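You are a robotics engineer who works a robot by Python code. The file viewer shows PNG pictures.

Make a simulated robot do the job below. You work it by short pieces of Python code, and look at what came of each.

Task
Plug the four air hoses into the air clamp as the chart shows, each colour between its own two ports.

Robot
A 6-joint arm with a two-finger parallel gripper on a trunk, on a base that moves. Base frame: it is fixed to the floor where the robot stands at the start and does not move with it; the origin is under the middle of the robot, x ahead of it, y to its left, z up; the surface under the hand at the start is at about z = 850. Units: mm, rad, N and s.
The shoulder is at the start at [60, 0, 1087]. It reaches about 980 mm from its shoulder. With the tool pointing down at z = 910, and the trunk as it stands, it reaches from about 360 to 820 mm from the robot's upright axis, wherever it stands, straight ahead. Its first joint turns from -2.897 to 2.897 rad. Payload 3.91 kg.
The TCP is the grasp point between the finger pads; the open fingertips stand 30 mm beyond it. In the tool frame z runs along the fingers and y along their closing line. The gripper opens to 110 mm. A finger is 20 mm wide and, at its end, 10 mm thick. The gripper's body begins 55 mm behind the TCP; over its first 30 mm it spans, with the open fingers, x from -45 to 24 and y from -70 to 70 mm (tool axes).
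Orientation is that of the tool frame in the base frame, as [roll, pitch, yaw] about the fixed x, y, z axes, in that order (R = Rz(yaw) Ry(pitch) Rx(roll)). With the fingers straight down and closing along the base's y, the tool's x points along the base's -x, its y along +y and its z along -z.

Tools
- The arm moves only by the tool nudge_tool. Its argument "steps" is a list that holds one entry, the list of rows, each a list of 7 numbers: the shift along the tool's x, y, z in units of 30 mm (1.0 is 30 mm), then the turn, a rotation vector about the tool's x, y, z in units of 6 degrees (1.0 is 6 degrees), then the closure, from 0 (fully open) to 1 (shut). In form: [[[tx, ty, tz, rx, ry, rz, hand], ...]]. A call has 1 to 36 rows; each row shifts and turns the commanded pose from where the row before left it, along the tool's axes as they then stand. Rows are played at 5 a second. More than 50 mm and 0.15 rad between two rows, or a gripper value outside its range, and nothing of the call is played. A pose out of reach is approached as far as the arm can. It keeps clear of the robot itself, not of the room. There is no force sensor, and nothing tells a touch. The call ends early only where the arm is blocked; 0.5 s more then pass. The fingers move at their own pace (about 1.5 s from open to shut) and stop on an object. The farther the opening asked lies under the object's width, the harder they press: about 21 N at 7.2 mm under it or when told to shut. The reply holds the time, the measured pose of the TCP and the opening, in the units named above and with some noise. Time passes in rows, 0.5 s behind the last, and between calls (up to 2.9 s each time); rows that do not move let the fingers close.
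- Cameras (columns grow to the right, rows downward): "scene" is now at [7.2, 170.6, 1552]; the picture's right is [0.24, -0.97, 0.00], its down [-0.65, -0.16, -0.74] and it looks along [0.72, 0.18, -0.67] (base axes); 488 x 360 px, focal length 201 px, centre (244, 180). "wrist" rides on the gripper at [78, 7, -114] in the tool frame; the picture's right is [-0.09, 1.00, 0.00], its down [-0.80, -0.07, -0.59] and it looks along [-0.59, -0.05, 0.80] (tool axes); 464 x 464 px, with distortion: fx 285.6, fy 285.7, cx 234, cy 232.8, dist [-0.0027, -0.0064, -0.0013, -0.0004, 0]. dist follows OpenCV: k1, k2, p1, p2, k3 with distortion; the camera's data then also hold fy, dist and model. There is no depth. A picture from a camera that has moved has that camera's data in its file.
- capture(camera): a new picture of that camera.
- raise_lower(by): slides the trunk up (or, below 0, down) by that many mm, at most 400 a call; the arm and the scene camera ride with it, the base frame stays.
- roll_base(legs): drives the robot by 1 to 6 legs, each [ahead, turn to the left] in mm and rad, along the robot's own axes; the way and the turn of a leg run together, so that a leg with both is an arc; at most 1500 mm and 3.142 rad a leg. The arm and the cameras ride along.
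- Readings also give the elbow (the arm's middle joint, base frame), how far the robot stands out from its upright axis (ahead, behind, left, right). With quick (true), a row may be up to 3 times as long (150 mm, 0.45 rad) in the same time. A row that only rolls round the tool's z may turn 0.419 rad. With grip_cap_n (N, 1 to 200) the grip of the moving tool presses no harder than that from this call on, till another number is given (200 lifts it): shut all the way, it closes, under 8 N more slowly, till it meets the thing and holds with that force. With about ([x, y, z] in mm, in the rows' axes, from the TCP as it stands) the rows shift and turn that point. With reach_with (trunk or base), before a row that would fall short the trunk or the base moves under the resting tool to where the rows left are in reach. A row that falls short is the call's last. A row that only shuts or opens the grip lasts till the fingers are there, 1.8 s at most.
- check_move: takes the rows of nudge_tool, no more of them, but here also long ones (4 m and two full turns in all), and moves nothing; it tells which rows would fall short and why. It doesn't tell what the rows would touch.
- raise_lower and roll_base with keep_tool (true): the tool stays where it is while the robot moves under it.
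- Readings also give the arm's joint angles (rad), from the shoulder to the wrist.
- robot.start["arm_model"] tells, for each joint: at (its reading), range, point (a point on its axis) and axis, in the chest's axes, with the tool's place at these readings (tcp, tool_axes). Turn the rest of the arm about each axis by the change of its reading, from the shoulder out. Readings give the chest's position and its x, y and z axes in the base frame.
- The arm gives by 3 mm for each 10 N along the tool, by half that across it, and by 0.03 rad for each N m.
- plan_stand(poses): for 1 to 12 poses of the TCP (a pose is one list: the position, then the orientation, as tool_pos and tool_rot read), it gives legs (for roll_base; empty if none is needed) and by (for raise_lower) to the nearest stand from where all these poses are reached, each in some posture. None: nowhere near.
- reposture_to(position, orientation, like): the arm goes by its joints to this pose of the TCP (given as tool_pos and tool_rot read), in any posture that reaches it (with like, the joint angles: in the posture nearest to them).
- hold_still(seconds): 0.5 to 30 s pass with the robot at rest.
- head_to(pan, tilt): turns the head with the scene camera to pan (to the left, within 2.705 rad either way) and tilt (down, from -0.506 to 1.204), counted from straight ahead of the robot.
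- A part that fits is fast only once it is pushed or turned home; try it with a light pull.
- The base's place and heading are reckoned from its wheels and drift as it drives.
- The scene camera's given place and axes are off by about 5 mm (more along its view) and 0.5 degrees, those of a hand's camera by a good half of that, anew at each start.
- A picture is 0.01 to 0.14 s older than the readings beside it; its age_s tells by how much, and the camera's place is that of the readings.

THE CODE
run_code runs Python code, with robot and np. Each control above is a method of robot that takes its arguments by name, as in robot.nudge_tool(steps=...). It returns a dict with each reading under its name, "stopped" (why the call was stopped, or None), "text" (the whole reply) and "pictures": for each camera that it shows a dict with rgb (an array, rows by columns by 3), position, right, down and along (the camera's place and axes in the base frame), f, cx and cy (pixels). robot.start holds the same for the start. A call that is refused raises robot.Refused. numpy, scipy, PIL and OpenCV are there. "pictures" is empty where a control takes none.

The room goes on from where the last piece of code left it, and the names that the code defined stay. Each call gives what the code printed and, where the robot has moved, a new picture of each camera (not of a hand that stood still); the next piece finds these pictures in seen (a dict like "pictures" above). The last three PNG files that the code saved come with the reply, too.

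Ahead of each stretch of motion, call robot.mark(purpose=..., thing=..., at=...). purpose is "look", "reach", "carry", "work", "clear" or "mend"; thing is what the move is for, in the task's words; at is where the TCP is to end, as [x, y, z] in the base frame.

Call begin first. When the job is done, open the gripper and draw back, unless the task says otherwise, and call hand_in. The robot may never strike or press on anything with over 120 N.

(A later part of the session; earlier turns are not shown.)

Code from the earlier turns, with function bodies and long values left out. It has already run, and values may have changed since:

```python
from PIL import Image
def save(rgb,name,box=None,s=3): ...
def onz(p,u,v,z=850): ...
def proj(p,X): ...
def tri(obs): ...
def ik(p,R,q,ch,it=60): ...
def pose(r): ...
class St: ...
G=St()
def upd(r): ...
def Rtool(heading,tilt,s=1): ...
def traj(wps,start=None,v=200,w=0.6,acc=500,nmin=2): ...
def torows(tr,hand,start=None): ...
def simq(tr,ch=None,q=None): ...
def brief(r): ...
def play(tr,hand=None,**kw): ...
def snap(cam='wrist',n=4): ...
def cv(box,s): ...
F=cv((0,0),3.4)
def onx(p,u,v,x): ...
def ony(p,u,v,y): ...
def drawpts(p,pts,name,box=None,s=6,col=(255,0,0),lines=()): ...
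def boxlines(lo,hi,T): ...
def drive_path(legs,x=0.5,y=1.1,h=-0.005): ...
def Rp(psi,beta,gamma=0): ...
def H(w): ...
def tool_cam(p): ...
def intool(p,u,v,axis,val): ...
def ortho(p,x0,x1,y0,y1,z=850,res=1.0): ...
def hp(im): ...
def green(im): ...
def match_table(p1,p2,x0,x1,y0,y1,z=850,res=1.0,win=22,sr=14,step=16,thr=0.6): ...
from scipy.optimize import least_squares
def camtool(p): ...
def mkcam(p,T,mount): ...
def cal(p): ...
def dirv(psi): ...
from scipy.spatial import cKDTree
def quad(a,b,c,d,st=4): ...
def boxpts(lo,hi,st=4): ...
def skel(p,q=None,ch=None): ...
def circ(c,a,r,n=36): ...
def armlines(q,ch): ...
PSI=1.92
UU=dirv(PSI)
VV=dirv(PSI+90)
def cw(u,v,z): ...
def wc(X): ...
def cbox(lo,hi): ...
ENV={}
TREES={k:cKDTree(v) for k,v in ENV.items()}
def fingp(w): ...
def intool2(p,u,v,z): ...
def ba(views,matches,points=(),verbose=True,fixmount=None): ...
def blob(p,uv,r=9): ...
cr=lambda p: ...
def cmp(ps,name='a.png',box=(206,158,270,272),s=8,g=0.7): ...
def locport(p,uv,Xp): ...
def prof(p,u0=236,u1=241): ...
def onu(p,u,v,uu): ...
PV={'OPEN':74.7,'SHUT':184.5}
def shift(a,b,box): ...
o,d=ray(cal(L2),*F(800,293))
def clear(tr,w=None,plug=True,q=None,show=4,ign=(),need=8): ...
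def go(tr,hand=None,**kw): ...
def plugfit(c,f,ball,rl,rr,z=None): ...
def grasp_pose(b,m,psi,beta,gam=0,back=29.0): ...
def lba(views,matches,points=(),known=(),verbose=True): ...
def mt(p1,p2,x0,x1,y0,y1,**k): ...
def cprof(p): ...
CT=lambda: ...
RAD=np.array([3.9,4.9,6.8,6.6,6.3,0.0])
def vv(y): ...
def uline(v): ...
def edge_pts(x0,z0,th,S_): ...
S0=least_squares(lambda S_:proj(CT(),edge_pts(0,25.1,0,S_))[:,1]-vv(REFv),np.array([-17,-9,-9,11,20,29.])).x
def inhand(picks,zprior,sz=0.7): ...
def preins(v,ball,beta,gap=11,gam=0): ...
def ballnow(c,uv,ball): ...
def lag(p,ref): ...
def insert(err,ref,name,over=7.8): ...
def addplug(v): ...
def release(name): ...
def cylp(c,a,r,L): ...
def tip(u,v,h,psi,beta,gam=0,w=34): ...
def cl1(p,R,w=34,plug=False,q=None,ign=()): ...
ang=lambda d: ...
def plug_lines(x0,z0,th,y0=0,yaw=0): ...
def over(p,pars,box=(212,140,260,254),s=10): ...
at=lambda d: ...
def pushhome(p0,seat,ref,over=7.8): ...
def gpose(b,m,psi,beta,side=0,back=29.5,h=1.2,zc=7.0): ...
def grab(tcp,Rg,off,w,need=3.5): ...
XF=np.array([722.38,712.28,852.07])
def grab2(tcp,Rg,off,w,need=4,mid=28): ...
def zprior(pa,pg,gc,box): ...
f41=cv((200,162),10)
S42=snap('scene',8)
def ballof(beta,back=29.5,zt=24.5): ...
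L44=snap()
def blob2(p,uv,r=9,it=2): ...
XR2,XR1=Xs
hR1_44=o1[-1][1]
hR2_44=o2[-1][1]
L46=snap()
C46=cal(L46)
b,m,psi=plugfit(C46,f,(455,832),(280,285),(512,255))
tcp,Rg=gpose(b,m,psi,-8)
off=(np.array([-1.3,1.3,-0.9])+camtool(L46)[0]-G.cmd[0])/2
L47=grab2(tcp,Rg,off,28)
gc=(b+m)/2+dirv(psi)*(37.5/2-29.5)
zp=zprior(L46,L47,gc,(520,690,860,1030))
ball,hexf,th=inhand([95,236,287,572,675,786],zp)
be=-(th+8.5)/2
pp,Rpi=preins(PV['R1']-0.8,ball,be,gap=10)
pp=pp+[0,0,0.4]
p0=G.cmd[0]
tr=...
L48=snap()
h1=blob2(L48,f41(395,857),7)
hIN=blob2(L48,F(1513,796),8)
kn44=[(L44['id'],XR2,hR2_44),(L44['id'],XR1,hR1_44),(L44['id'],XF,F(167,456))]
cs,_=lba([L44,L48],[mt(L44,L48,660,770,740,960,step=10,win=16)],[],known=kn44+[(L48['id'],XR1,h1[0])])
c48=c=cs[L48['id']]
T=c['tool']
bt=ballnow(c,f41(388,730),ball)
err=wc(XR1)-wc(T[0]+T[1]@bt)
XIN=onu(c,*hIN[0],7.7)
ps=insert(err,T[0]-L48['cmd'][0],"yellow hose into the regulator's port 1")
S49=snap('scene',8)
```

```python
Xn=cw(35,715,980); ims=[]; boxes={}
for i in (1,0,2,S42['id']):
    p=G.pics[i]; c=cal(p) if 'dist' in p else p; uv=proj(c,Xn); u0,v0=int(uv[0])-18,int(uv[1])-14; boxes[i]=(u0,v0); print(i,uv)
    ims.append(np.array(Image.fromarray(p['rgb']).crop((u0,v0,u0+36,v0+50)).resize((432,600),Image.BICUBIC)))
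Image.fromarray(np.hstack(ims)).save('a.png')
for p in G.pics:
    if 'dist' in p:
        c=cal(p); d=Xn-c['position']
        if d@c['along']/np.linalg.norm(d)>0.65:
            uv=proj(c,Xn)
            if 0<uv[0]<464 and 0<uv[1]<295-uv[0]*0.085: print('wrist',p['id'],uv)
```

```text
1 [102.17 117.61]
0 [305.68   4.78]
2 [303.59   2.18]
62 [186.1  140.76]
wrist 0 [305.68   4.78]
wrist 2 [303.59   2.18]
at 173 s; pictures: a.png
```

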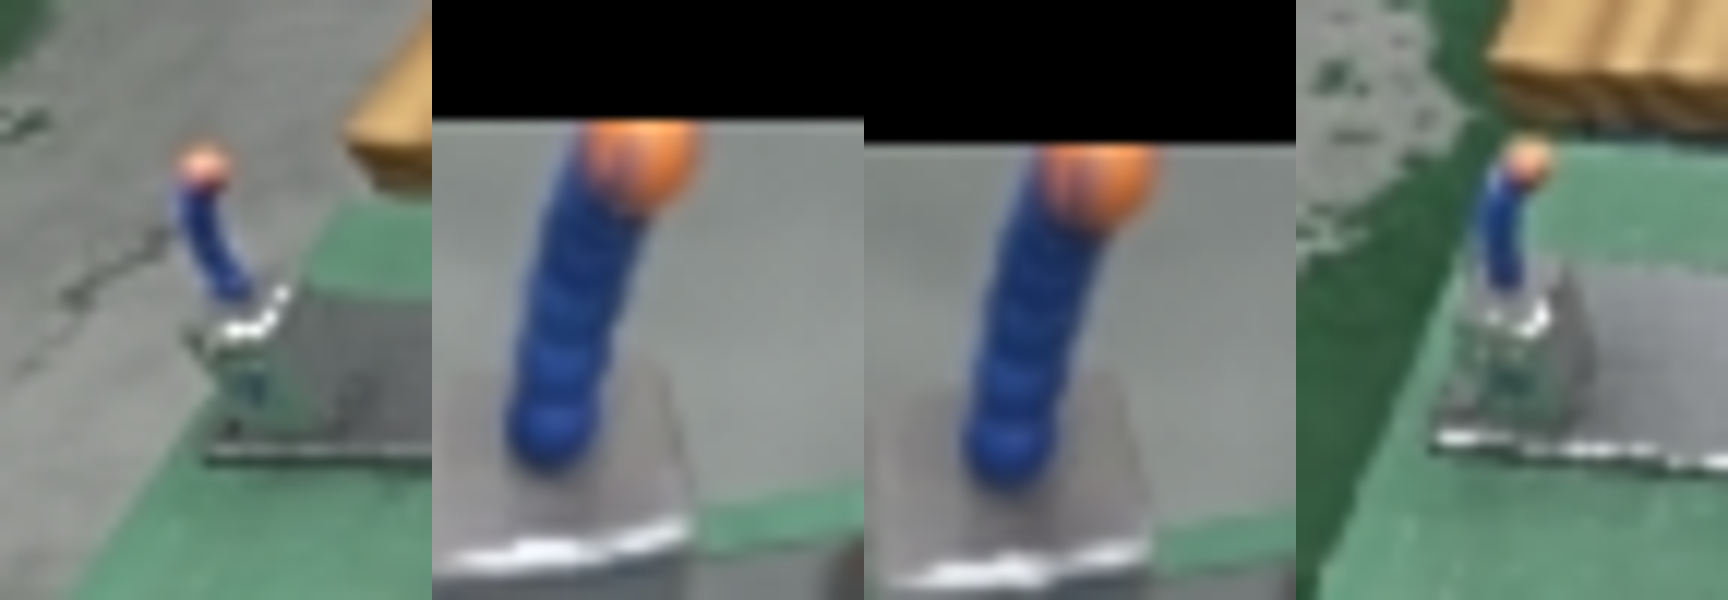

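```python
cc={1:G.pics[1],0:cal(G.pics[0]),62:S42}
def U(i,k,u,v): return (cc[i],*cv(boxes[i],12)(u-432*k,v))
tipX,e=tri([U(1,0,205,165),U(0,1,643,150),U(62,3,1527,157)]); footX,e2=tri([U(1,0,233,290),U(0,1,550,435),U(62,3,1505,283)])
print(wc(tipX),e,wc(footX),e2)
a=wc(footX); t=wc(tipX)-a+np.array([a[0],724.7,a[2]]); print(t)
pts=[]
for s in np.linspace(0,1,20):
    cen=cw(a[0]+(t[0]-a[0])*s*s,724.7+(t[1]-724.7)*s*s,a[2]+(t[2]-a[2])*s)
    d=np.random.RandomState(0).randn(80,3); pts.append(cen+9*d/np.linalg.norm(d,axis=1)[:,None])
ENV['nozzle']=np.vstack([ENV['nozzle']]+pts); TREES['nozzle']=cKDTree(ENV['nozzle'])
for be in (-8,-12,-15,-18,-22):
    p,R=preins(724.7,ballof(be),be,gap=-12); print(be,cl1(p,R,w=30,ign=[('fing','plugs')]))
```

```text
[ 28.78 707.42 994.85] [array([ 0.7, -0.3]), array([ 0.1, -2.1]), array([-0.2,  0.8])] [ 27.97 733.35 927.65] [array([ 0.8, -0.3]), array([-0.5, -0.7]), array([-0.4,  0.3])]
[ 28.78 698.77 994.85]
-8 [(1.0, 'body', 'nozzle'), (7.1, 'fing', 'blocks'), (11.3, 'wrist', 'nozzle'), (25.8, 'fing', 'plate')]
-12 [(6.3, 'body', 'nozzle'), (6.8, 'fing', 'blocks'), (19.2, 'wrist', 'nozzle'), (26.2, 'fing', 'plate')]
-15 [(6.8, 'fing', 'blocks'), (11.3, 'body', 'nozzle'), (25.1, 'wrist', 'nozzle'), (26.4, 'fing', 'plate')]
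-18 [(6.7, 'fing', 'blocks'), (16.6, 'body', 'nozzle'), (26.4, 'fing', 'plate'), (30.9, 'wrist', 'nozzle')]
-22 [(6.4, 'fing', 'blocks'), (23.7, 'body', 'nozzle'), (26.4, 'fing', 'plate'), (32.8, 'fing', 'nozzle')]
at 173 s; pictures: none, as the robot has not moved
```

```python
f=cv((150,130),12)
yb=onz(S49,*f(393,1022),z=G.tz+7); yr=onz(S49,*f(472,935),z=G.tz+7)
ps_=np.degrees(np.arctan2(*(yb-yr)[1::-1])); print(yb,yr,ps_)
pn,t1=release("yellow hose's plug in port 1"); Rn=G.cmd[1]
g=(yb+yr)/2+np.array([-2,0,0])-dirv(ps_)*10; hov=np.r_[g[:2]-dirv(ps_)[:2]*12,948]
tr=traj([(pn+[-4,0,28],Rp(PSI+2,-9)),(np.array([705,880,965.]),Rp(35,-11)),(hov,Rp(ps_,-17))],start=(pn,Rn),v=200,w=0.7,acc=450)
clear(t1+tr,w=30,plug=False,ign=[('fing','plugs'),('fing','blocks')],need=12); assert G.ok
print([cl1(p,R,w=30)[0] for p,R in (t1[-1:]+tr[:6])]); print([ (j['range']) for j in robot.start['arm_model']['joints']] if 'joints' in robot.start['arm_model'] else '')
play(t1,hand=[1.0]*(len(t1)-1)+[H(30)])
robot.mark(purpose="reach",thing="yellow hose's second plug",at=list(np.round(np.r_[g[:2],881],1)))
play(tr,hand=H(30))
L50=snap(); C50=cal(L50); save(L50['rgb'],'a.png',(0,0,464,300),3.4); save(L50['rgb'],'b.png',(200,85,270,170),12)
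```

```text
[493.13 927.2  856.44] [530.93 910.53 856.44] 156.21181485814205
n 25 ik 0.0 q6min 0.51 q7 -2.19 0.73 [(('body', 'gauge'), (22.2, 2.0)), (('fing', 'plate'), (26.2, 2.0)), (('fing', 'gauge'), (26.7, 4.0)), (('wrist', 'gauge'), (27.6, 1.0))] OK
[(6.5, 'fing', 'plugs'), (6.6, 'fing', 'plugs'), (10.3, 'fing', 'blocks'), (19.8, 'fing', 'blocks'), (33.4, 'fing', 'plugs'), (38.7, 'fing', 'plugs'), (43.3, 'fing', 'plugs')]

t 174.2 pos [763.9 863.8 916.9] w 29.8 stopped None | meas-cmd [-1.15  0.3   0.57] [-0.08 -0.25  0.16] | q [-0.616, 1.047, 0.0, 1.279, -0.134, 0.703, 0.73] chest [156.9, 450.1, 1178.9]
t 178.9 pos [528.6 912.2 948. ] w 29.8 stopped None | meas-cmd [-1.57  2.21  0.  ] [-0.18 -0.34 -0.04] | q [-0.815, 0.827, 0.0, 1.686, 0.41, 0.756, -2.176] chest [156.9, 450.2, 1178.9]
at 179 s; pictures: scene, wrist, a.png, b.png
```

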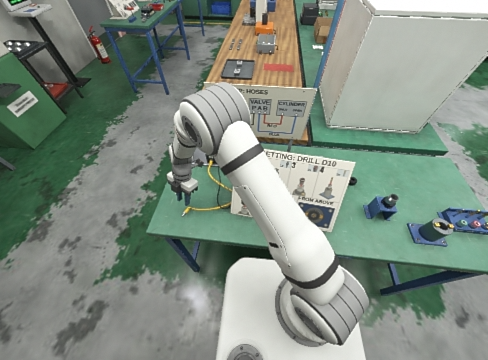

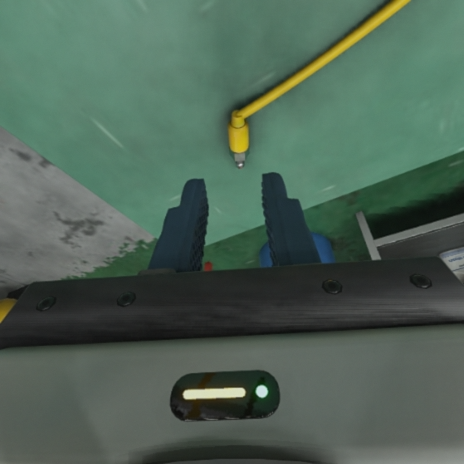

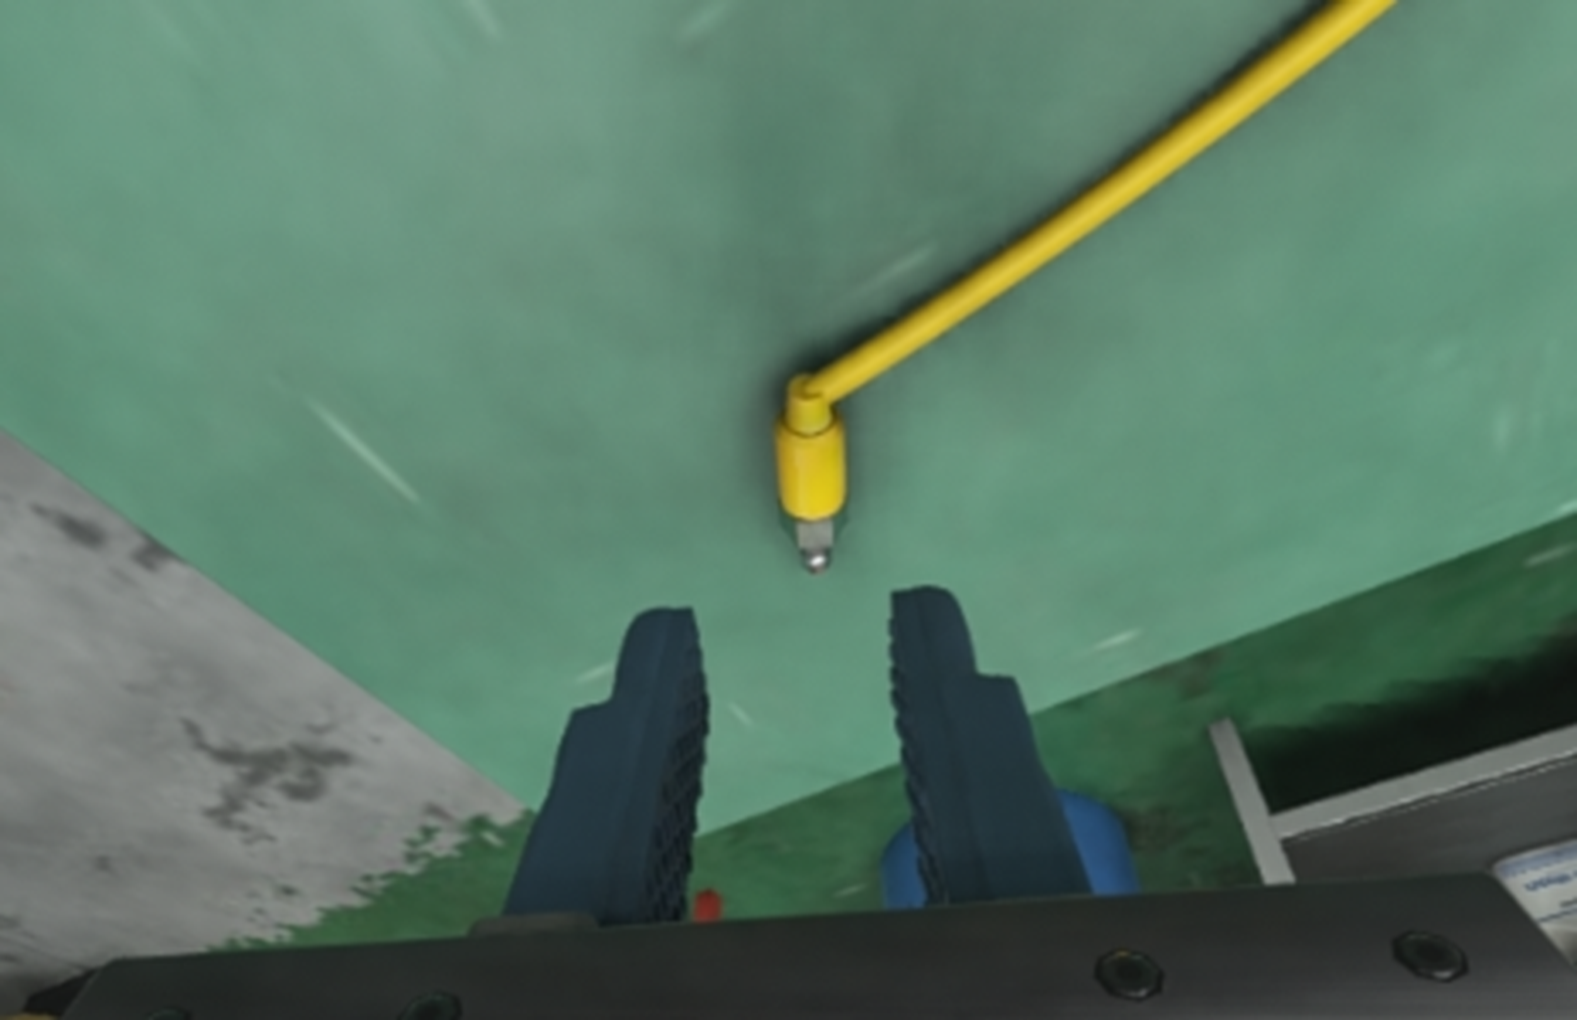

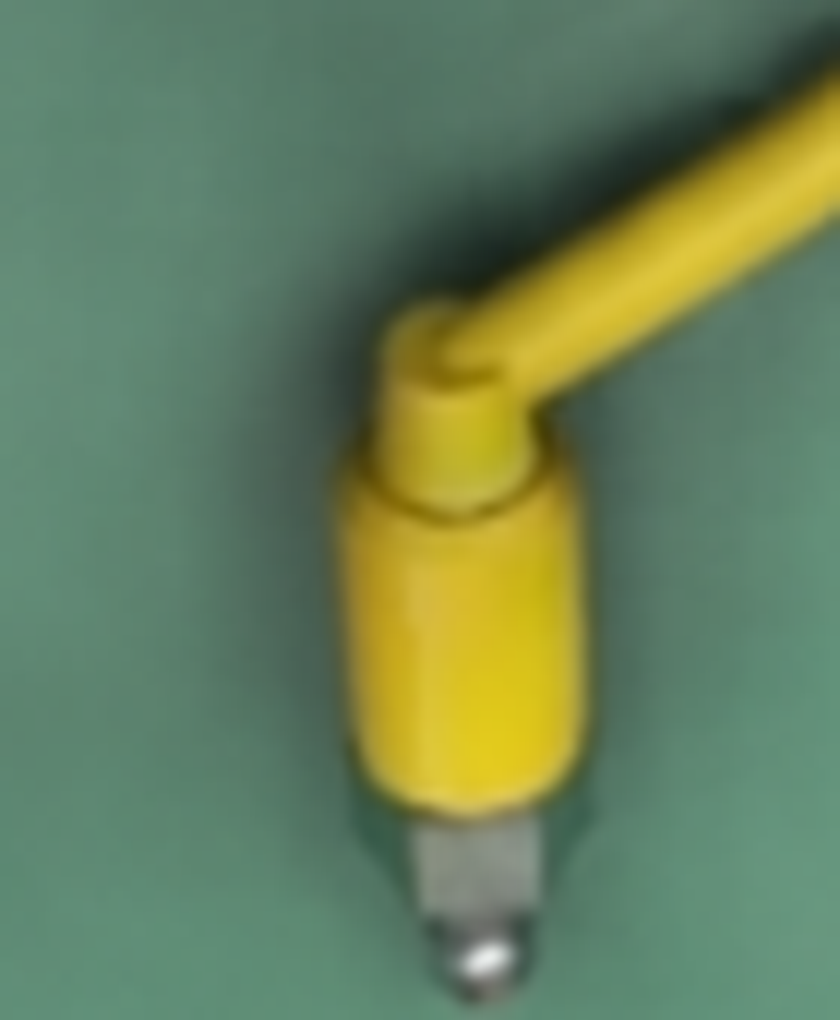

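```python
f=cv((200,85),12)
b,m,psi=plugfit(C50,f,(480,953),(333,487),(582,475))
assert abs(np.linalg.norm(b-m)-37.7)<1.4
o=camtool(L50)[0]-G.cmd[0]; print(o)
tcp,Rg=gpose(b,m,psi,-17,h=1.1); print(tcp)
off=(np.array([-1.4,1.5,-0.8])+o)/2; off[2]=-0.8
robot.mark(purpose="reach",thing="yellow hose's second plug",at=list(np.round(tcp,1)))
L51=grab2(tcp,Rg,off,28); C51=cal(L51)
```

```text
ball [490.22 925.72 856.44] rear [520.98 911.11 856.44] len 34.05 dia 14.24 psi 154.6
Traceback (most recent call last):
  File "code118", line 3, in <module>
    assert abs(np.linalg.norm(b-m)-37.7)<1.4
           ^^^^^^^^^^^^^^^^^^^^^^^^^^^^^^^^^
AssertionError
at 179 s; pictures: none, as the robot has not moved
```

```python
def tablefit(c,f,cols,rows,b,psi):
    uv=np.array([f(u,v) for u,v in zip(cols,rows)]); d=dirv(psi); w=np.array([.3,.3,.6,.25,.3,.35])
    def pts(x):
        s,z,th=x; ax=d*np.cos(th)-np.array([0,0,np.sin(th)]); up=d*np.sin(th)+np.array([0,0,np.cos(th)])
        bc=np.r_[b[:2]+s*d[:2],G.tz+z]; X=bc+np.outer(S0-S0[5],ax)+np.outer(RAD,up)
        r=bc-c['position']; r/=np.linalg.norm(r); n=d-(d@r)*r; X[5]=bc+3.5*n/np.linalg.norm(n); return X,bc,ax
    def res(x):
        s,z,th=x; low=min(z-3.5, z+10.6*np.sin(th)-6.6*np.cos(th), z+38*np.sin(th)-6.75*np.cos(th))
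        return np.r_[(proj(c,pts(x)[0])[:,1]-uv[:,1])/w,low/0.4]
    s=least_squares(res,[0,7,0.02]); X,bc,ax=pts(s.x); print('ball',bc,'tilt',round(np.degrees(s.x[2]),1),'res',s.fun); return bc,ax,np.degrees(s.x[2])
tablefit(C46,cv((200,105),12),[375,380,385,415,430,460],[140,282,318,615,745,885],np.array([573.18,945.07,856.44]),137.2)
bc,ax,tl=tablefit(C50,f,[450,455,455,470,480,482],[388,515,552,812,915,1003],b,psi)
print(RAD)
cmp([L46,L50],box=(220,105,256,185),s=16,g=1.0)
```

```text
ball [573.2  945.05 856.04] tilt 0.1 res [-0.27 -1.51  0.11  3.31 -1.43 -0.81 -0.21]
ball [488.97 926.31 854.38] tilt 8.5 res [-0.46 -0.58  1.26  1.62 -1.63  0.16 -0.08]
[3.9 4.9 6.8 6.6 6.3 0. ]
at 179 s; pictures: a.png
```

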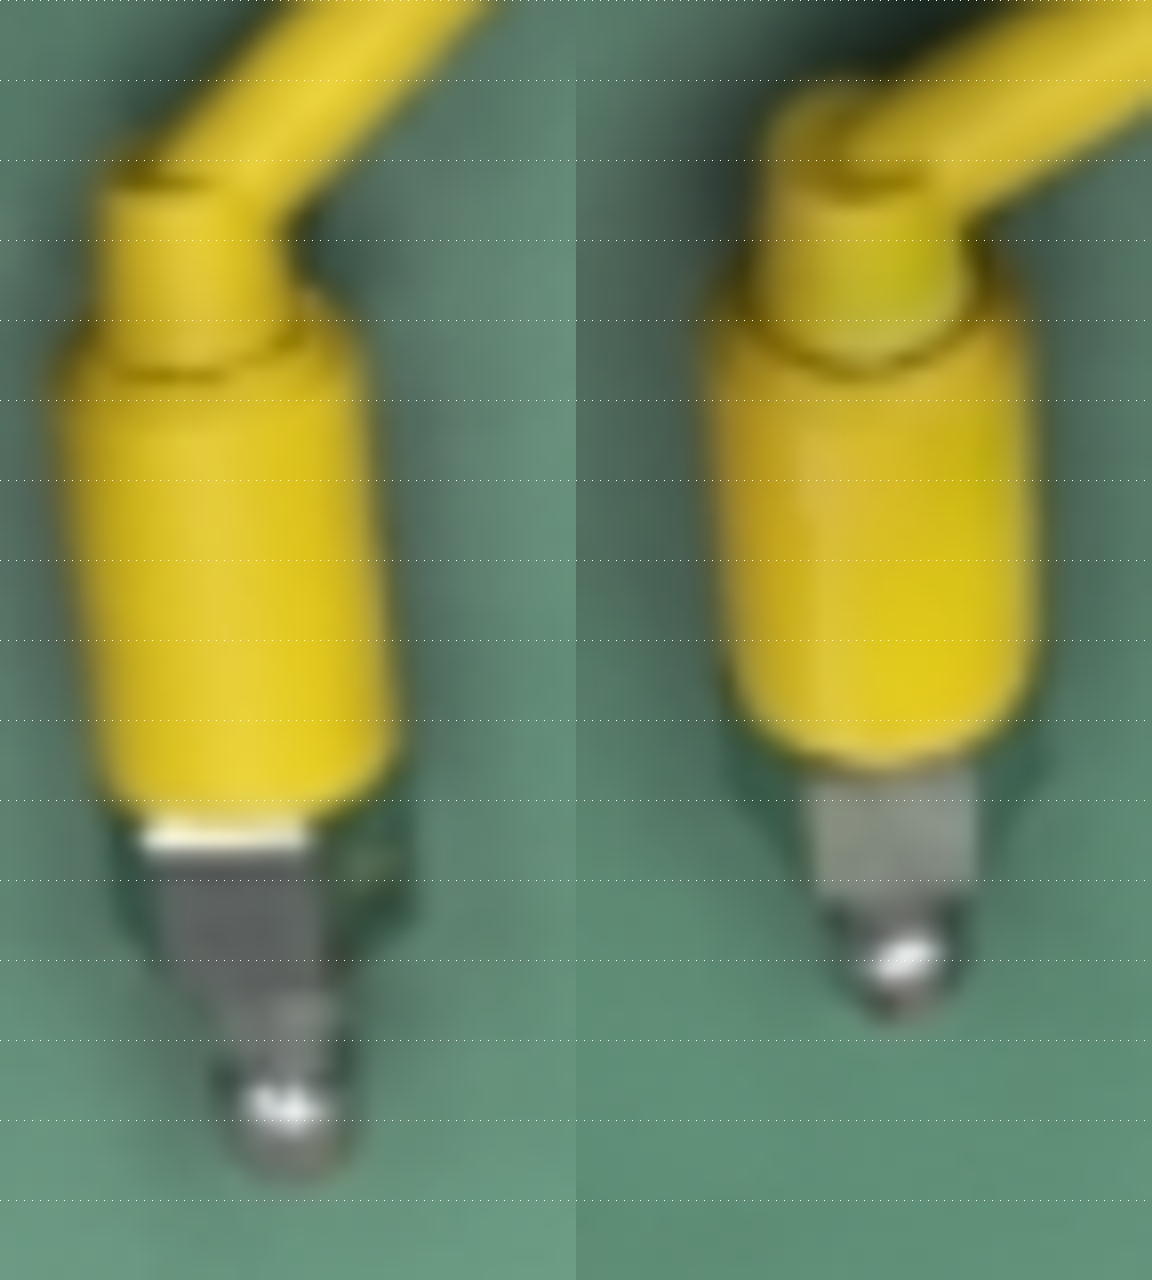

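```python
b=onz(C50,*f(480,953),z=854.4); m=(onz(C50,*f(333,487),z=860)+onz(C50,*f(582,475),z=860))/2
psi=np.degrees(np.arctan2(b[1]-m[1],b[0]-m[0])); print(b,m,np.linalg.norm(b-m),psi)
o=camtool(L50)[0]-G.cmd[0]; print(o)
gc=(b+m)/2+(b-m)/np.linalg.norm(b-m)*(37.5/2-29.5)
tcp,Rg=gpose(b,m,psi,-10,h=1.5,zc=gc[2]-G.tz); print(tcp,Rg.T@(gc-tcp))
assert abs(np.linalg.norm(b-m)-37.7)<1.4
off=(np.array([-1.4,1.5,-0.8])+o)/2; off[2]=-0.8
robot.mark(purpose="reach",thing="yellow hose's second plug",at=list(np.round(tcp,1)))
L51=grab2(tcp,Rg,off,28); C51=cal(L51)
```

```text
[488.69 926.43 854.4 ] [523.02 910.16 860.  ] 38.40429698896206 154.65400349153217
[-0.86  2.17 -0.61]
[519.18 911.98 881.43] [-0.11 -0.   23.04]
n 5 ik 0.0 q6min 0.57 q7 -2.17 -2.04 [(('cam', 'card'), (110.2, 0.0)), (('body', 'card'), (121.0, 4.0)), (('cam', 'plugs'), (141.4, 4.0)), (('wrist', 'card'), (144.1, 0.0))] OK
t 181.0 pos [520.3 912.4 883.6] w 12.8 stopped None | meas-cmd [-0.01  2.25  1.37] [-0.17 -0.14  0.15] | q [-0.869, 0.923, 0.0, 1.709, 0.316, 0.567, -2.049] chest [156.8, 450.1, 1178.9]
[-1.32  0.75  0.03]
at 181 s; pictures: scene, wrist, a.png
```

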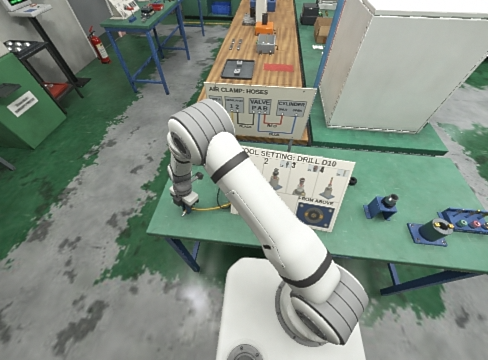

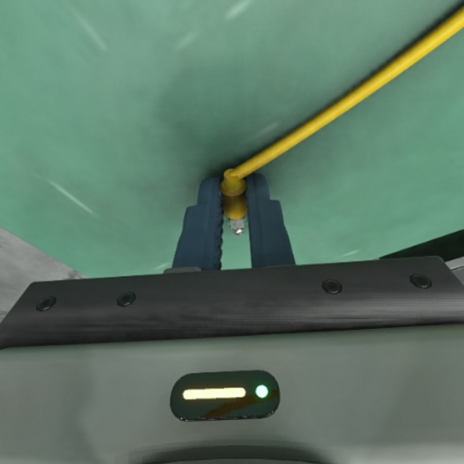

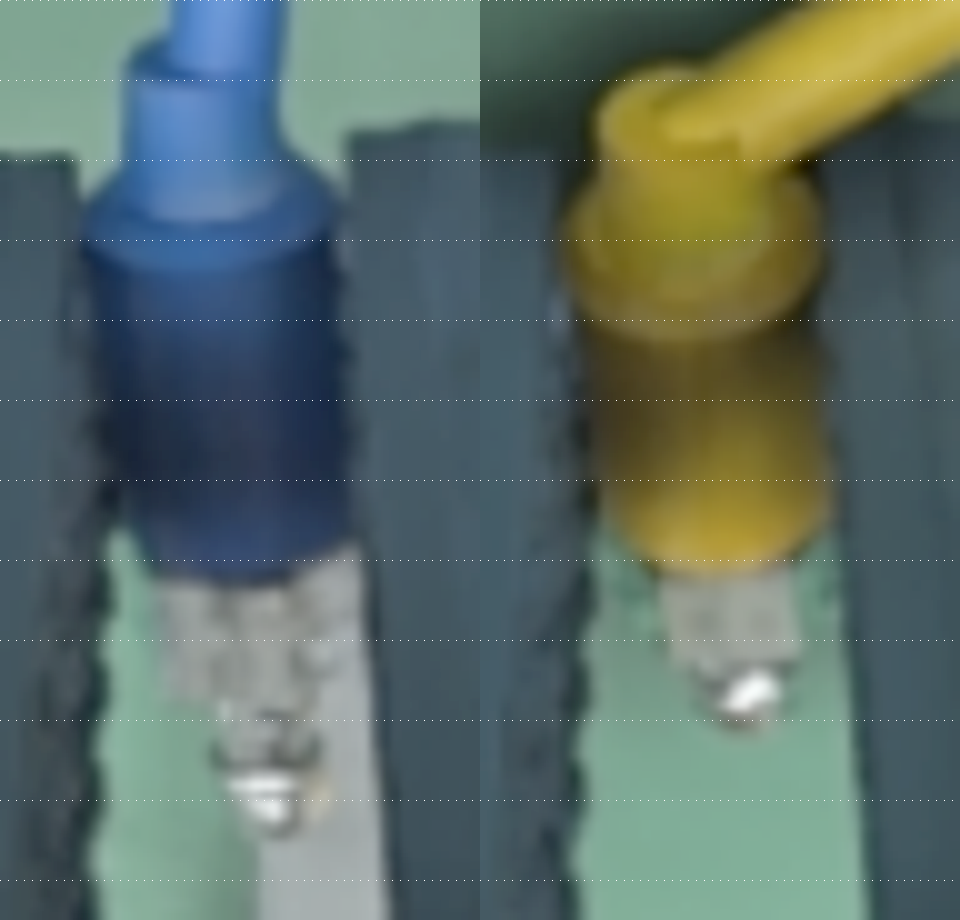

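```python
zp=zprior(L50,L51,gc,(440,620,860,1030))
ball,hexf,th=inhand([160,282,338,578,662,737],zp)
assert 15<th<23
be=-(th+18.5)/2
pp,Rpi=preins(PV['IN']-0.8,ball,be,gap=11); pp=pp+[0,0,0.5]
p0=G.cmd[0]
tr=traj([(p0+[6,4,18],Rp(146,-10)),(np.array([590,950,912.]),Rp(90,-14)),(np.array([665,982,918.]),Rp(38,be)),(pp-20*UU-1*VV+[0,0,1],Rp(PSI+6,be)),(pp,Rpi)],v=140,w=0.68,acc=350)
ps_seat=[(pp+ (11+12)*UU,Rpi)]; print(cl1(*ps_seat[0],w=30))
robot.mark(purpose="carry",thing="yellow hose to the supply's IN port",at=list(np.round(pp,1)))
go(tr)
L52=snap(); C52=cal(L52); save(L52['rgb'],'a.png',(0,0,464,300),3.4); cmp([L51,L52],name='b.png',box=(200,162,280,274),s=10)
S52=snap('scene',8); save(S52['rgb'],'c.png',(150,130,270,240),12)
```

```text
matches 77 78 53
z prior 23.31 off [-1.42  1.51 -0.5 ]
x0 0.71 z0 23.18 nose-down in tool 17.4 deg ball [-28.52   0.    32.34] hex [-18.4    0.    29.17] res [-0.04  0.96 -0.72 -0.52 -0.24  0.53 -0.18]
[(6.7, 'fing', 'blocks'), (16.4, 'body', 'nozzle'), (25.6, 'fing', 'plate'), (30.6, 'wrist', 'nozzle')]
n 22 ik 0.0 q6min 0.39 q7 -2.02 1.07 [(('plug', 'blocks'), (9.9, 21.0)), (('fing', 'blocks'), (29.6, 21.0)), (('plug', 'nozzle'), (31.4, 21.0)), (('plug', 'plate'), (32.1, 21.0))] OK
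t 185.8 pos [730.7 995.4 915.9] w 13.1 stopped None | meas-cmd [-2.52  2.29  1.72] [-0.01 -0.56 -0.01] | q [-0.822, 1.169, 0.0, 1.038, -0.36, 0.747, 1.082] chest [156.8, 450.1, 1178.9]
at 186 s; pictures: scene, wrist, a.png, b.png, c.png
```

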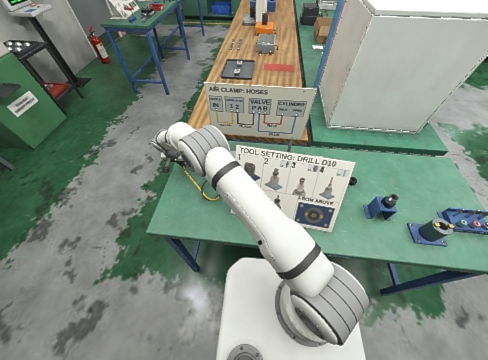

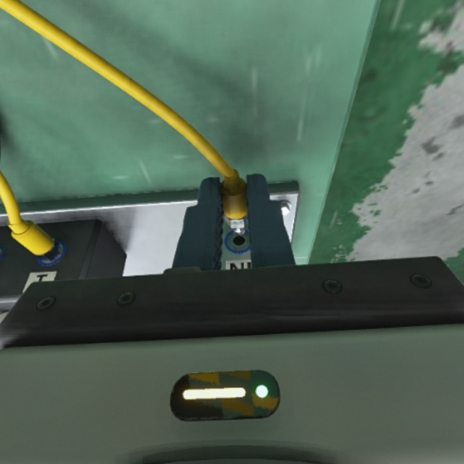

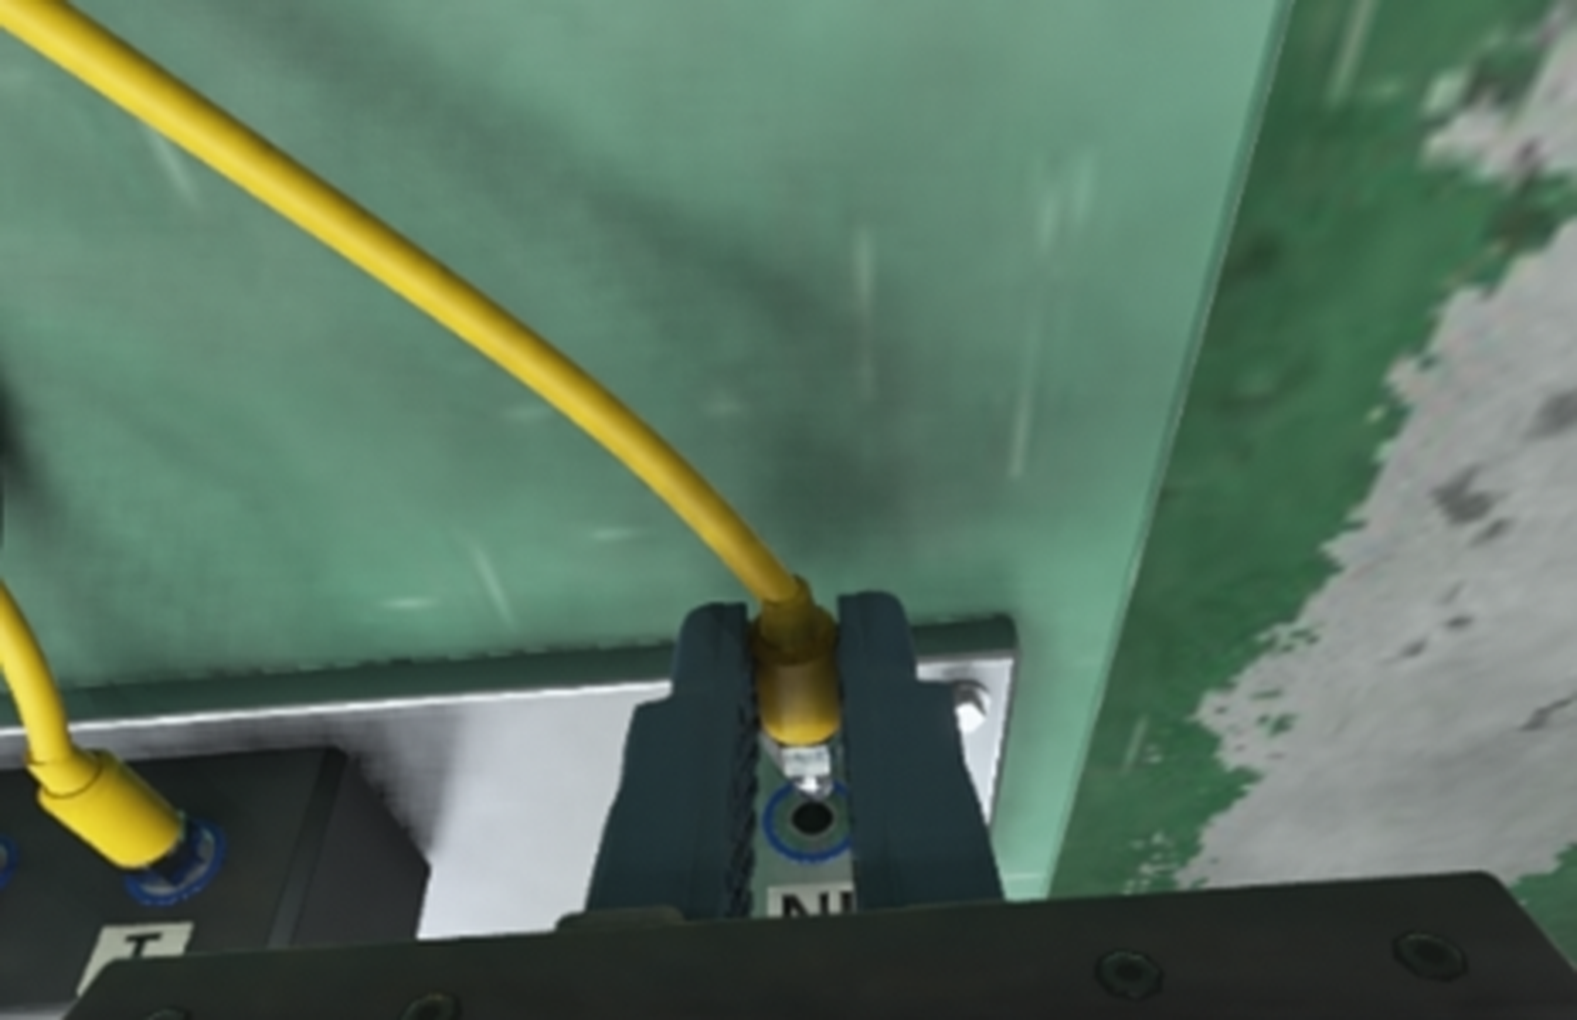

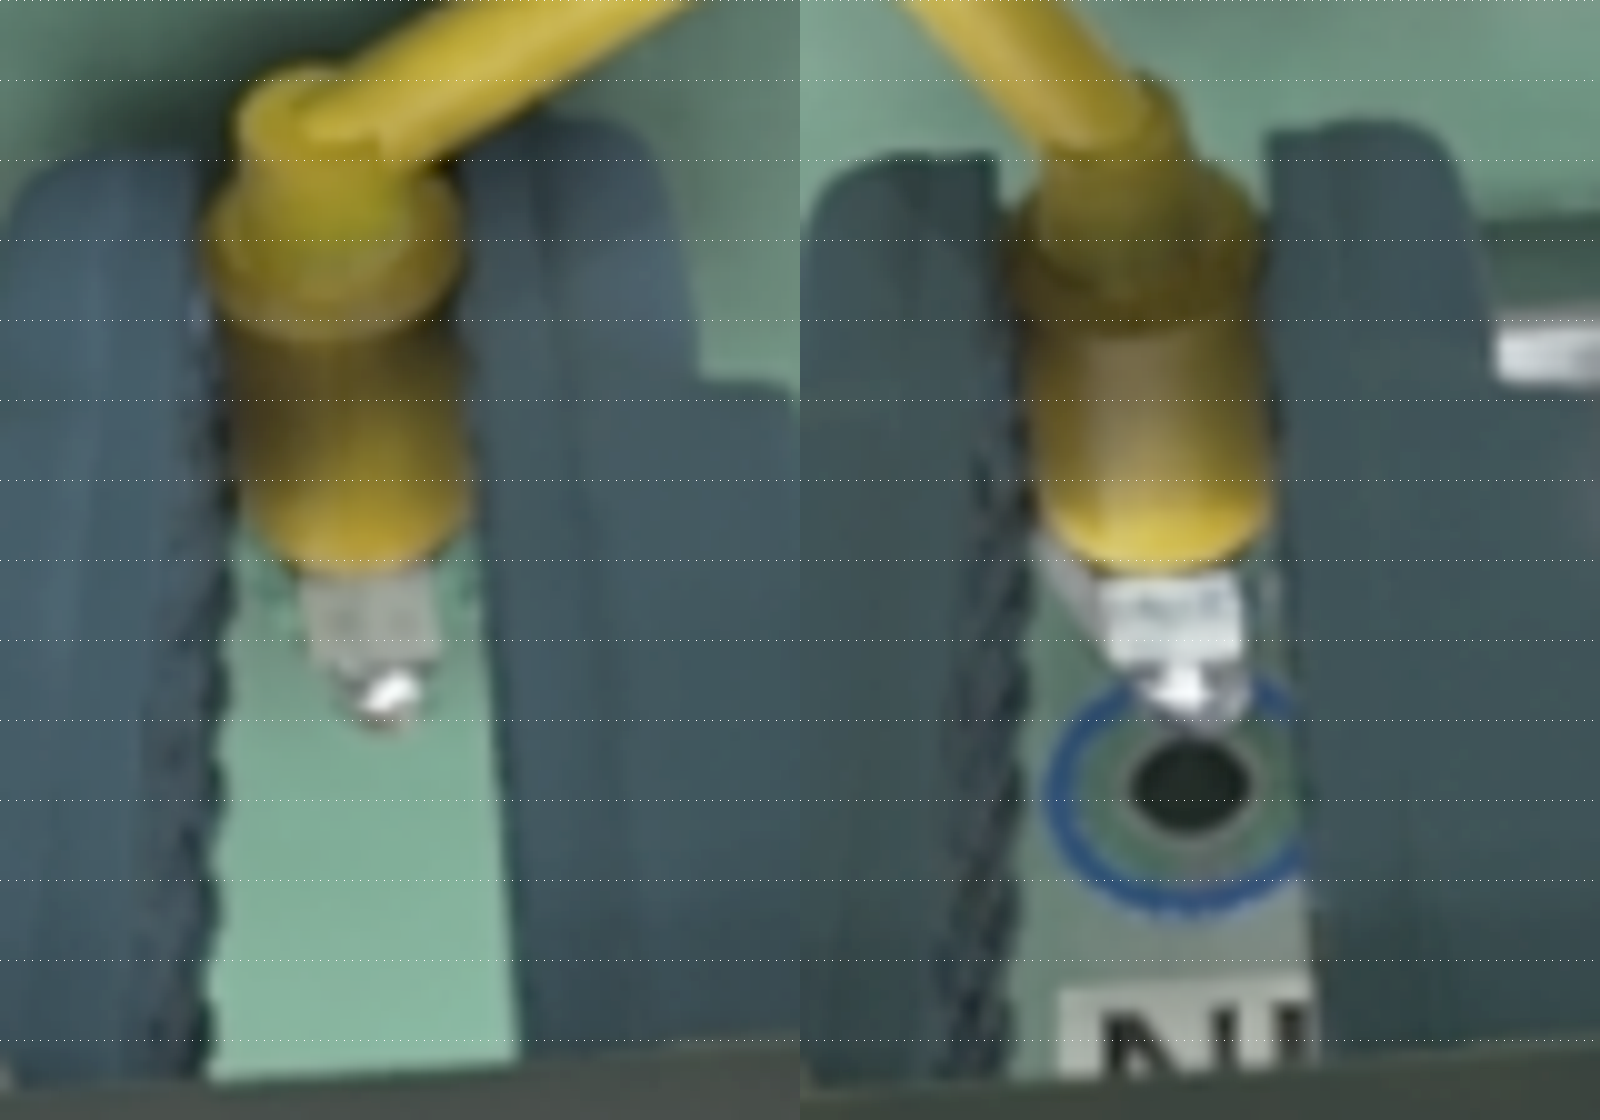

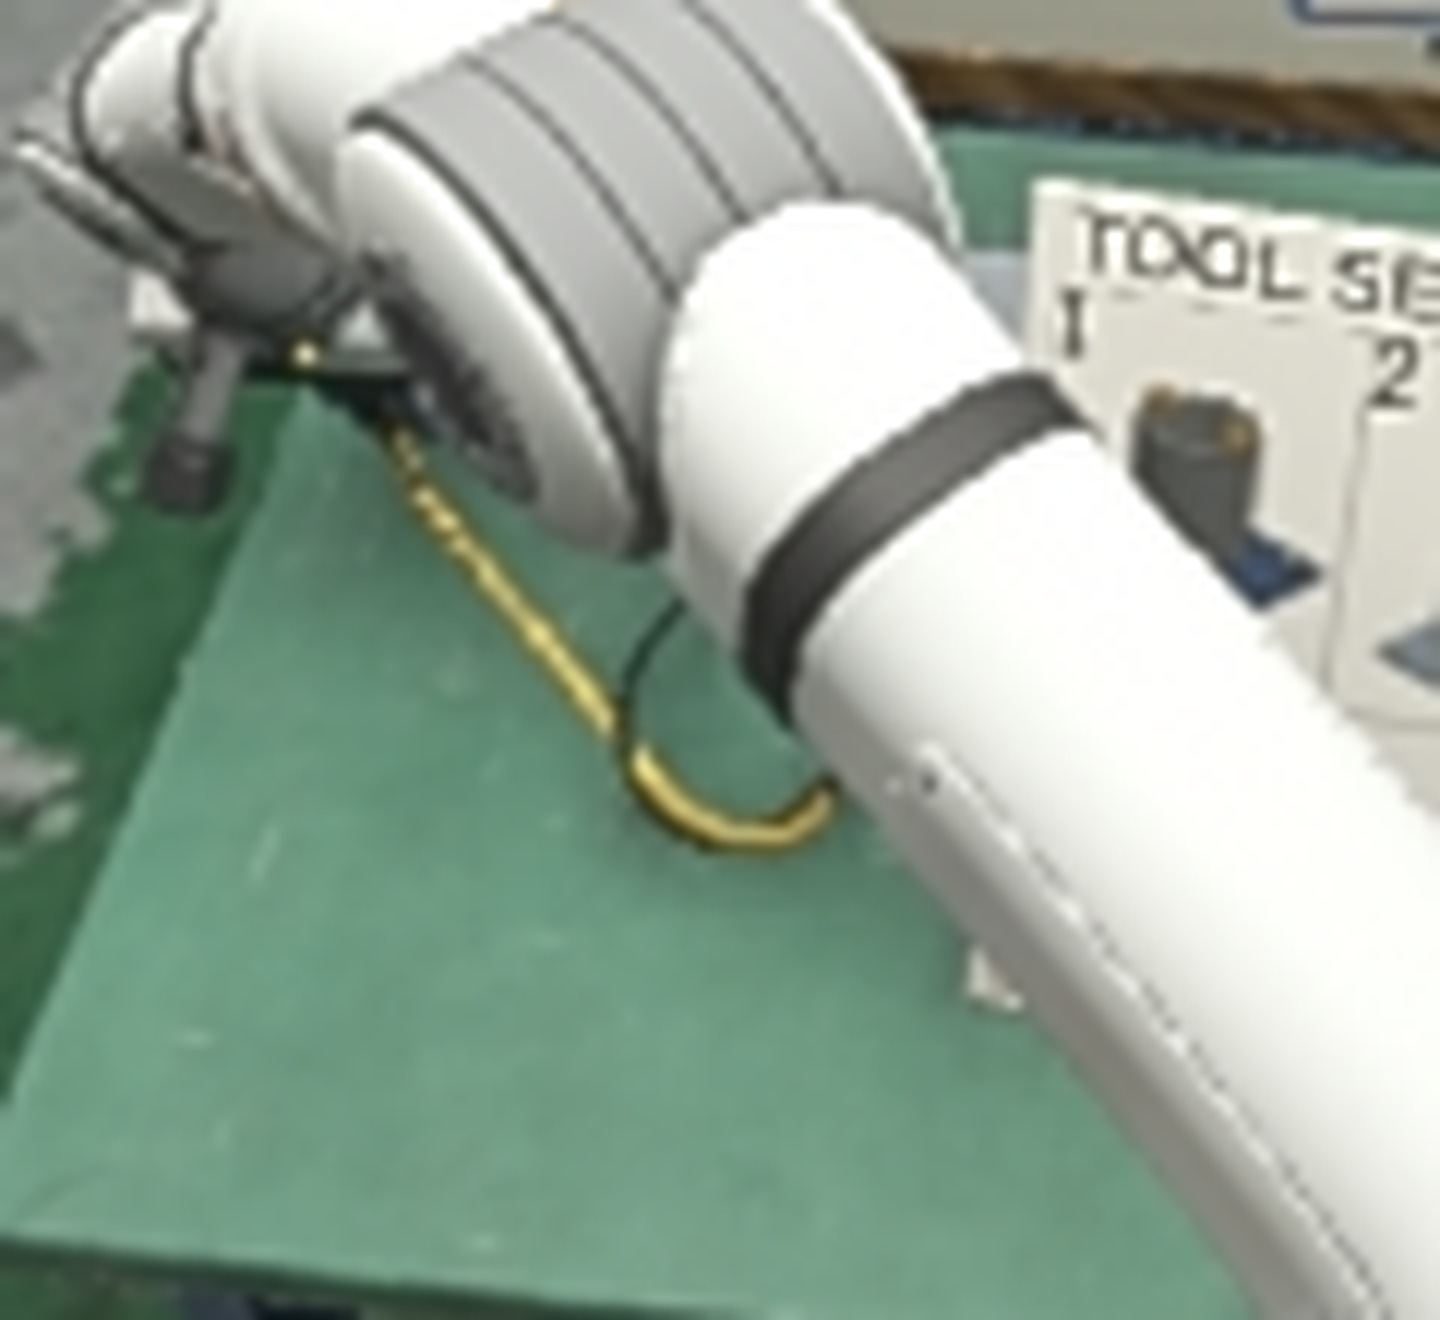

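```python
h2=blob2(L52,f41(390,787),7); print(h2)
cs,Xs=lba([L44,L48,L52],[mt(L44,L48,660,770,740,960,step=10,win=16),mt(L48,L52,650,765,850,1040,step=10,win=16),mt(L44,L52,650,765,850,1000,step=10,win=16)],[[(L48['id'],hIN[0]),(L52['id'],h2[0])]],known=kn44+[(L48['id'],XR1,h1[0])])
c=cs[L52['id']]; T=c['tool']; XIN=Xs[0]
bt=ballnow(c,f41(391,678),ball); err=wc(XIN)-wc(T[0]+T[1]@bt); print(bt,err, wc(onu(c,*h2[0],7.7))-wc(T[0]+T[1]@bt), wc(onz(c,*h2[0],891.7))-wc(T[0]+T[1]@bt))
print(proj(c,XR1),F(175,862))
```

```text
(array([238.73, 240.07]), (np.float64(11.0), np.float64(9.875)))
matches 65 72 96
matches 72 79 48
matches 65 79 65
65 [0.96 0.09 1.31] [-0.02  0.01  0.01] vs cmd [-1.38  1.14 -0.31] [-0.02 -0.01  0.03]
72 [-0.68 -0.16  0.47] [-0.01 -0.08  0.01] vs cmd [-1.33  1.17 -0.47] [-0.1  -0.45  0.1 ]
79 [-0.4  -0.07  0.28] [-0.05 -0.02 -0.07] vs cmd [-1.87  1.68  0.12] [-0.22 -0.65  0.  ]
pt 0 [782.84 996.19 891.06] [  8.34 725.31 891.06] [[0.0, 0.0], [-0.0, -0.0]]
[-28.52   0.63  32.34] [14.17 -0.86 -1.68] [13.52 -0.84 -1.25] [13.2  -0.82 -1.04]
[ 50.51 252.38] (51.11764705882353, 253.1764705882353)
at 186 s; pictures: none, as the robot has not moved
```

```python
ps=insert(np.array([13.6,-0.85,-1.3]),T[0]-L52['cmd'][0],"yellow hose into the supply's IN port")
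```

```text
t 187.1 pos [746.6 995.2 913. ] w 12.8 stopped None | meas-cmd [-2.94  2.4   0.12] [-0.2   0.18  0.23] | q [-0.803, 1.206, 0.0, 0.962, -0.325, 0.789, 1.028] chest [156.5, 450.2, 1178.9]
lag at entry -0.1
t 188.7 pos [757.3 994.8 913.9] w 12.8 stopped None | meas-cmd [-7.93  1.47  1.02] [-0.11  0.76 -0.02] | q [-0.789, 1.236, 0.0, 0.897, -0.298, 0.822, 0.991] chest [153.7, 450.9, 1177.9]
lag pushed 6.3 -> past seat by 1.5
t 189.8 pos [756.3 995.3 914.5] w 12.8 stopped None | meas-cmd [2.37 2.35 1.62] [ 0.32 -0.55  0.05] | q [-0.794, 1.215, 0.0, 0.944, -0.33, 0.778, 1.025] chest [156.9, 450.7, 1178.1]
lag pulled -3.8
at 190 s; pictures: scene, wrist, a.png
```

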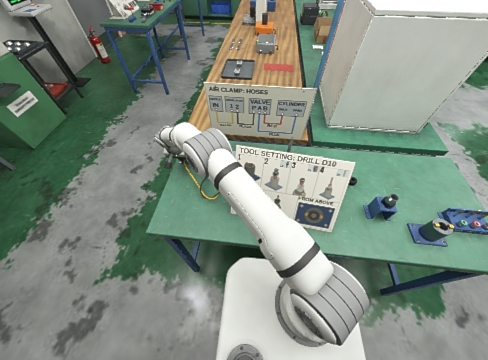

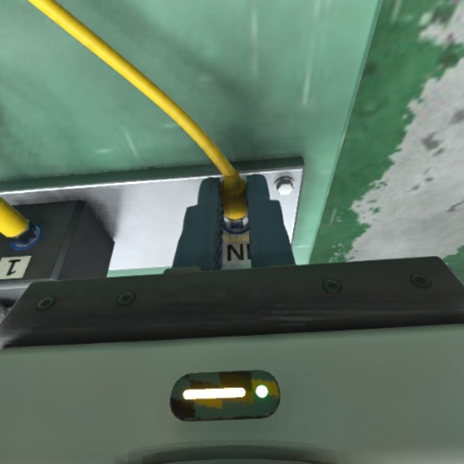

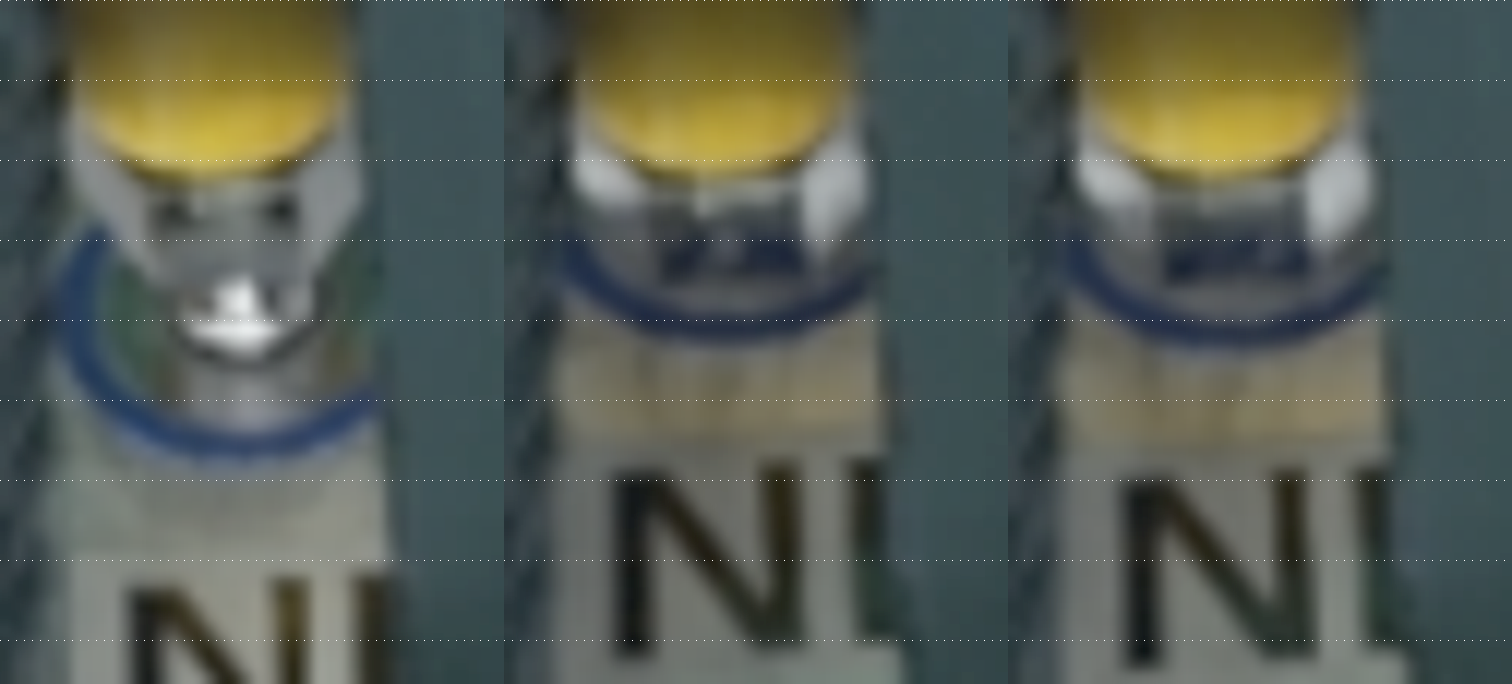

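```python
addplug(PV['IN'])
vsr=[PV[k] for k in ('IN','R1','R2','P','A','B','SHUT','OPEN')]
for pos,ps_,be in [((700,900,1060),-55,-18),((710,900,1080),-70,-20),((700,930,1080),-60,-22),((720,880,1080),-75,-22),((715,900,1100),-65,-25),((720,900,1110),-80,-25)]:
    R=Rp(ps_,be); p=np.array(pos,float); c=mkcam(L52,(p,R),G.mount)
    print(pos,ps_,be,np.round(c['position']),[tuple(np.round(proj(c,cw(-5,v,891.5))).astype(int).tolist()) for v in vsr],cl1(p,R,w=110)[:2])
```

```text
(700, 900, 1060) -55 -18 [ 644.  991. 1143.] [(382, -15), (275, 130), (252, 161), (204, 226), (192, 241), (182, 254), (158, 287), (144, 305)] [(60.2, 'fing', 'nozzle'), (inf, 'body', 'blocks')]
(710, 900, 1080) -70 -20 [ 678. 1006. 1160.] [(355, -93), (281, 95), (266, 133), (237, 207), (230, 224), (225, 239), (211, 273), (203, 293)] [(70.6, 'fing', 'nozzle'), (inf, 'body', 'blocks')]
(700, 930, 1080) -60 -22 [ 649. 1031. 1156.] [(347, -14), (264, 123), (246, 152), (209, 213), (200, 227), (193, 240), (174, 270), (164, 287)] [(63.7, 'fing', 'nozzle'), (inf, 'body', 'blocks')]
(720, 880, 1080) -75 -22 [ 697.  990. 1156.] [(352, -182), (283, 60), (270, 105), (246, 190), (241, 209), (236, 225), (226, 261), (220, 281)] [(85.7, 'fing', 'nozzle'), (88.3, 'fing', 'chart')]
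(715, 900, 1100) -65 -25 [ 672. 1008. 1170.] [(355, -125), (269, 67), (252, 104), (219, 179), (211, 196), (205, 211), (190, 245), (181, 264)] [(82.8, 'fing', 'nozzle'), (inf, 'body', 'blocks')]
(720, 900, 1110) -80 -25 [ 706. 1016. 1180.] [(319, -178), (277, 47), (269, 89), (254, 171), (251, 189), (248, 205), (241, 240), (237, 260)] [(89.6, 'fing', 'chart'), (inf, 'body', 'blocks')]
at 190 s; pictures: none, as the robot has not moved
```

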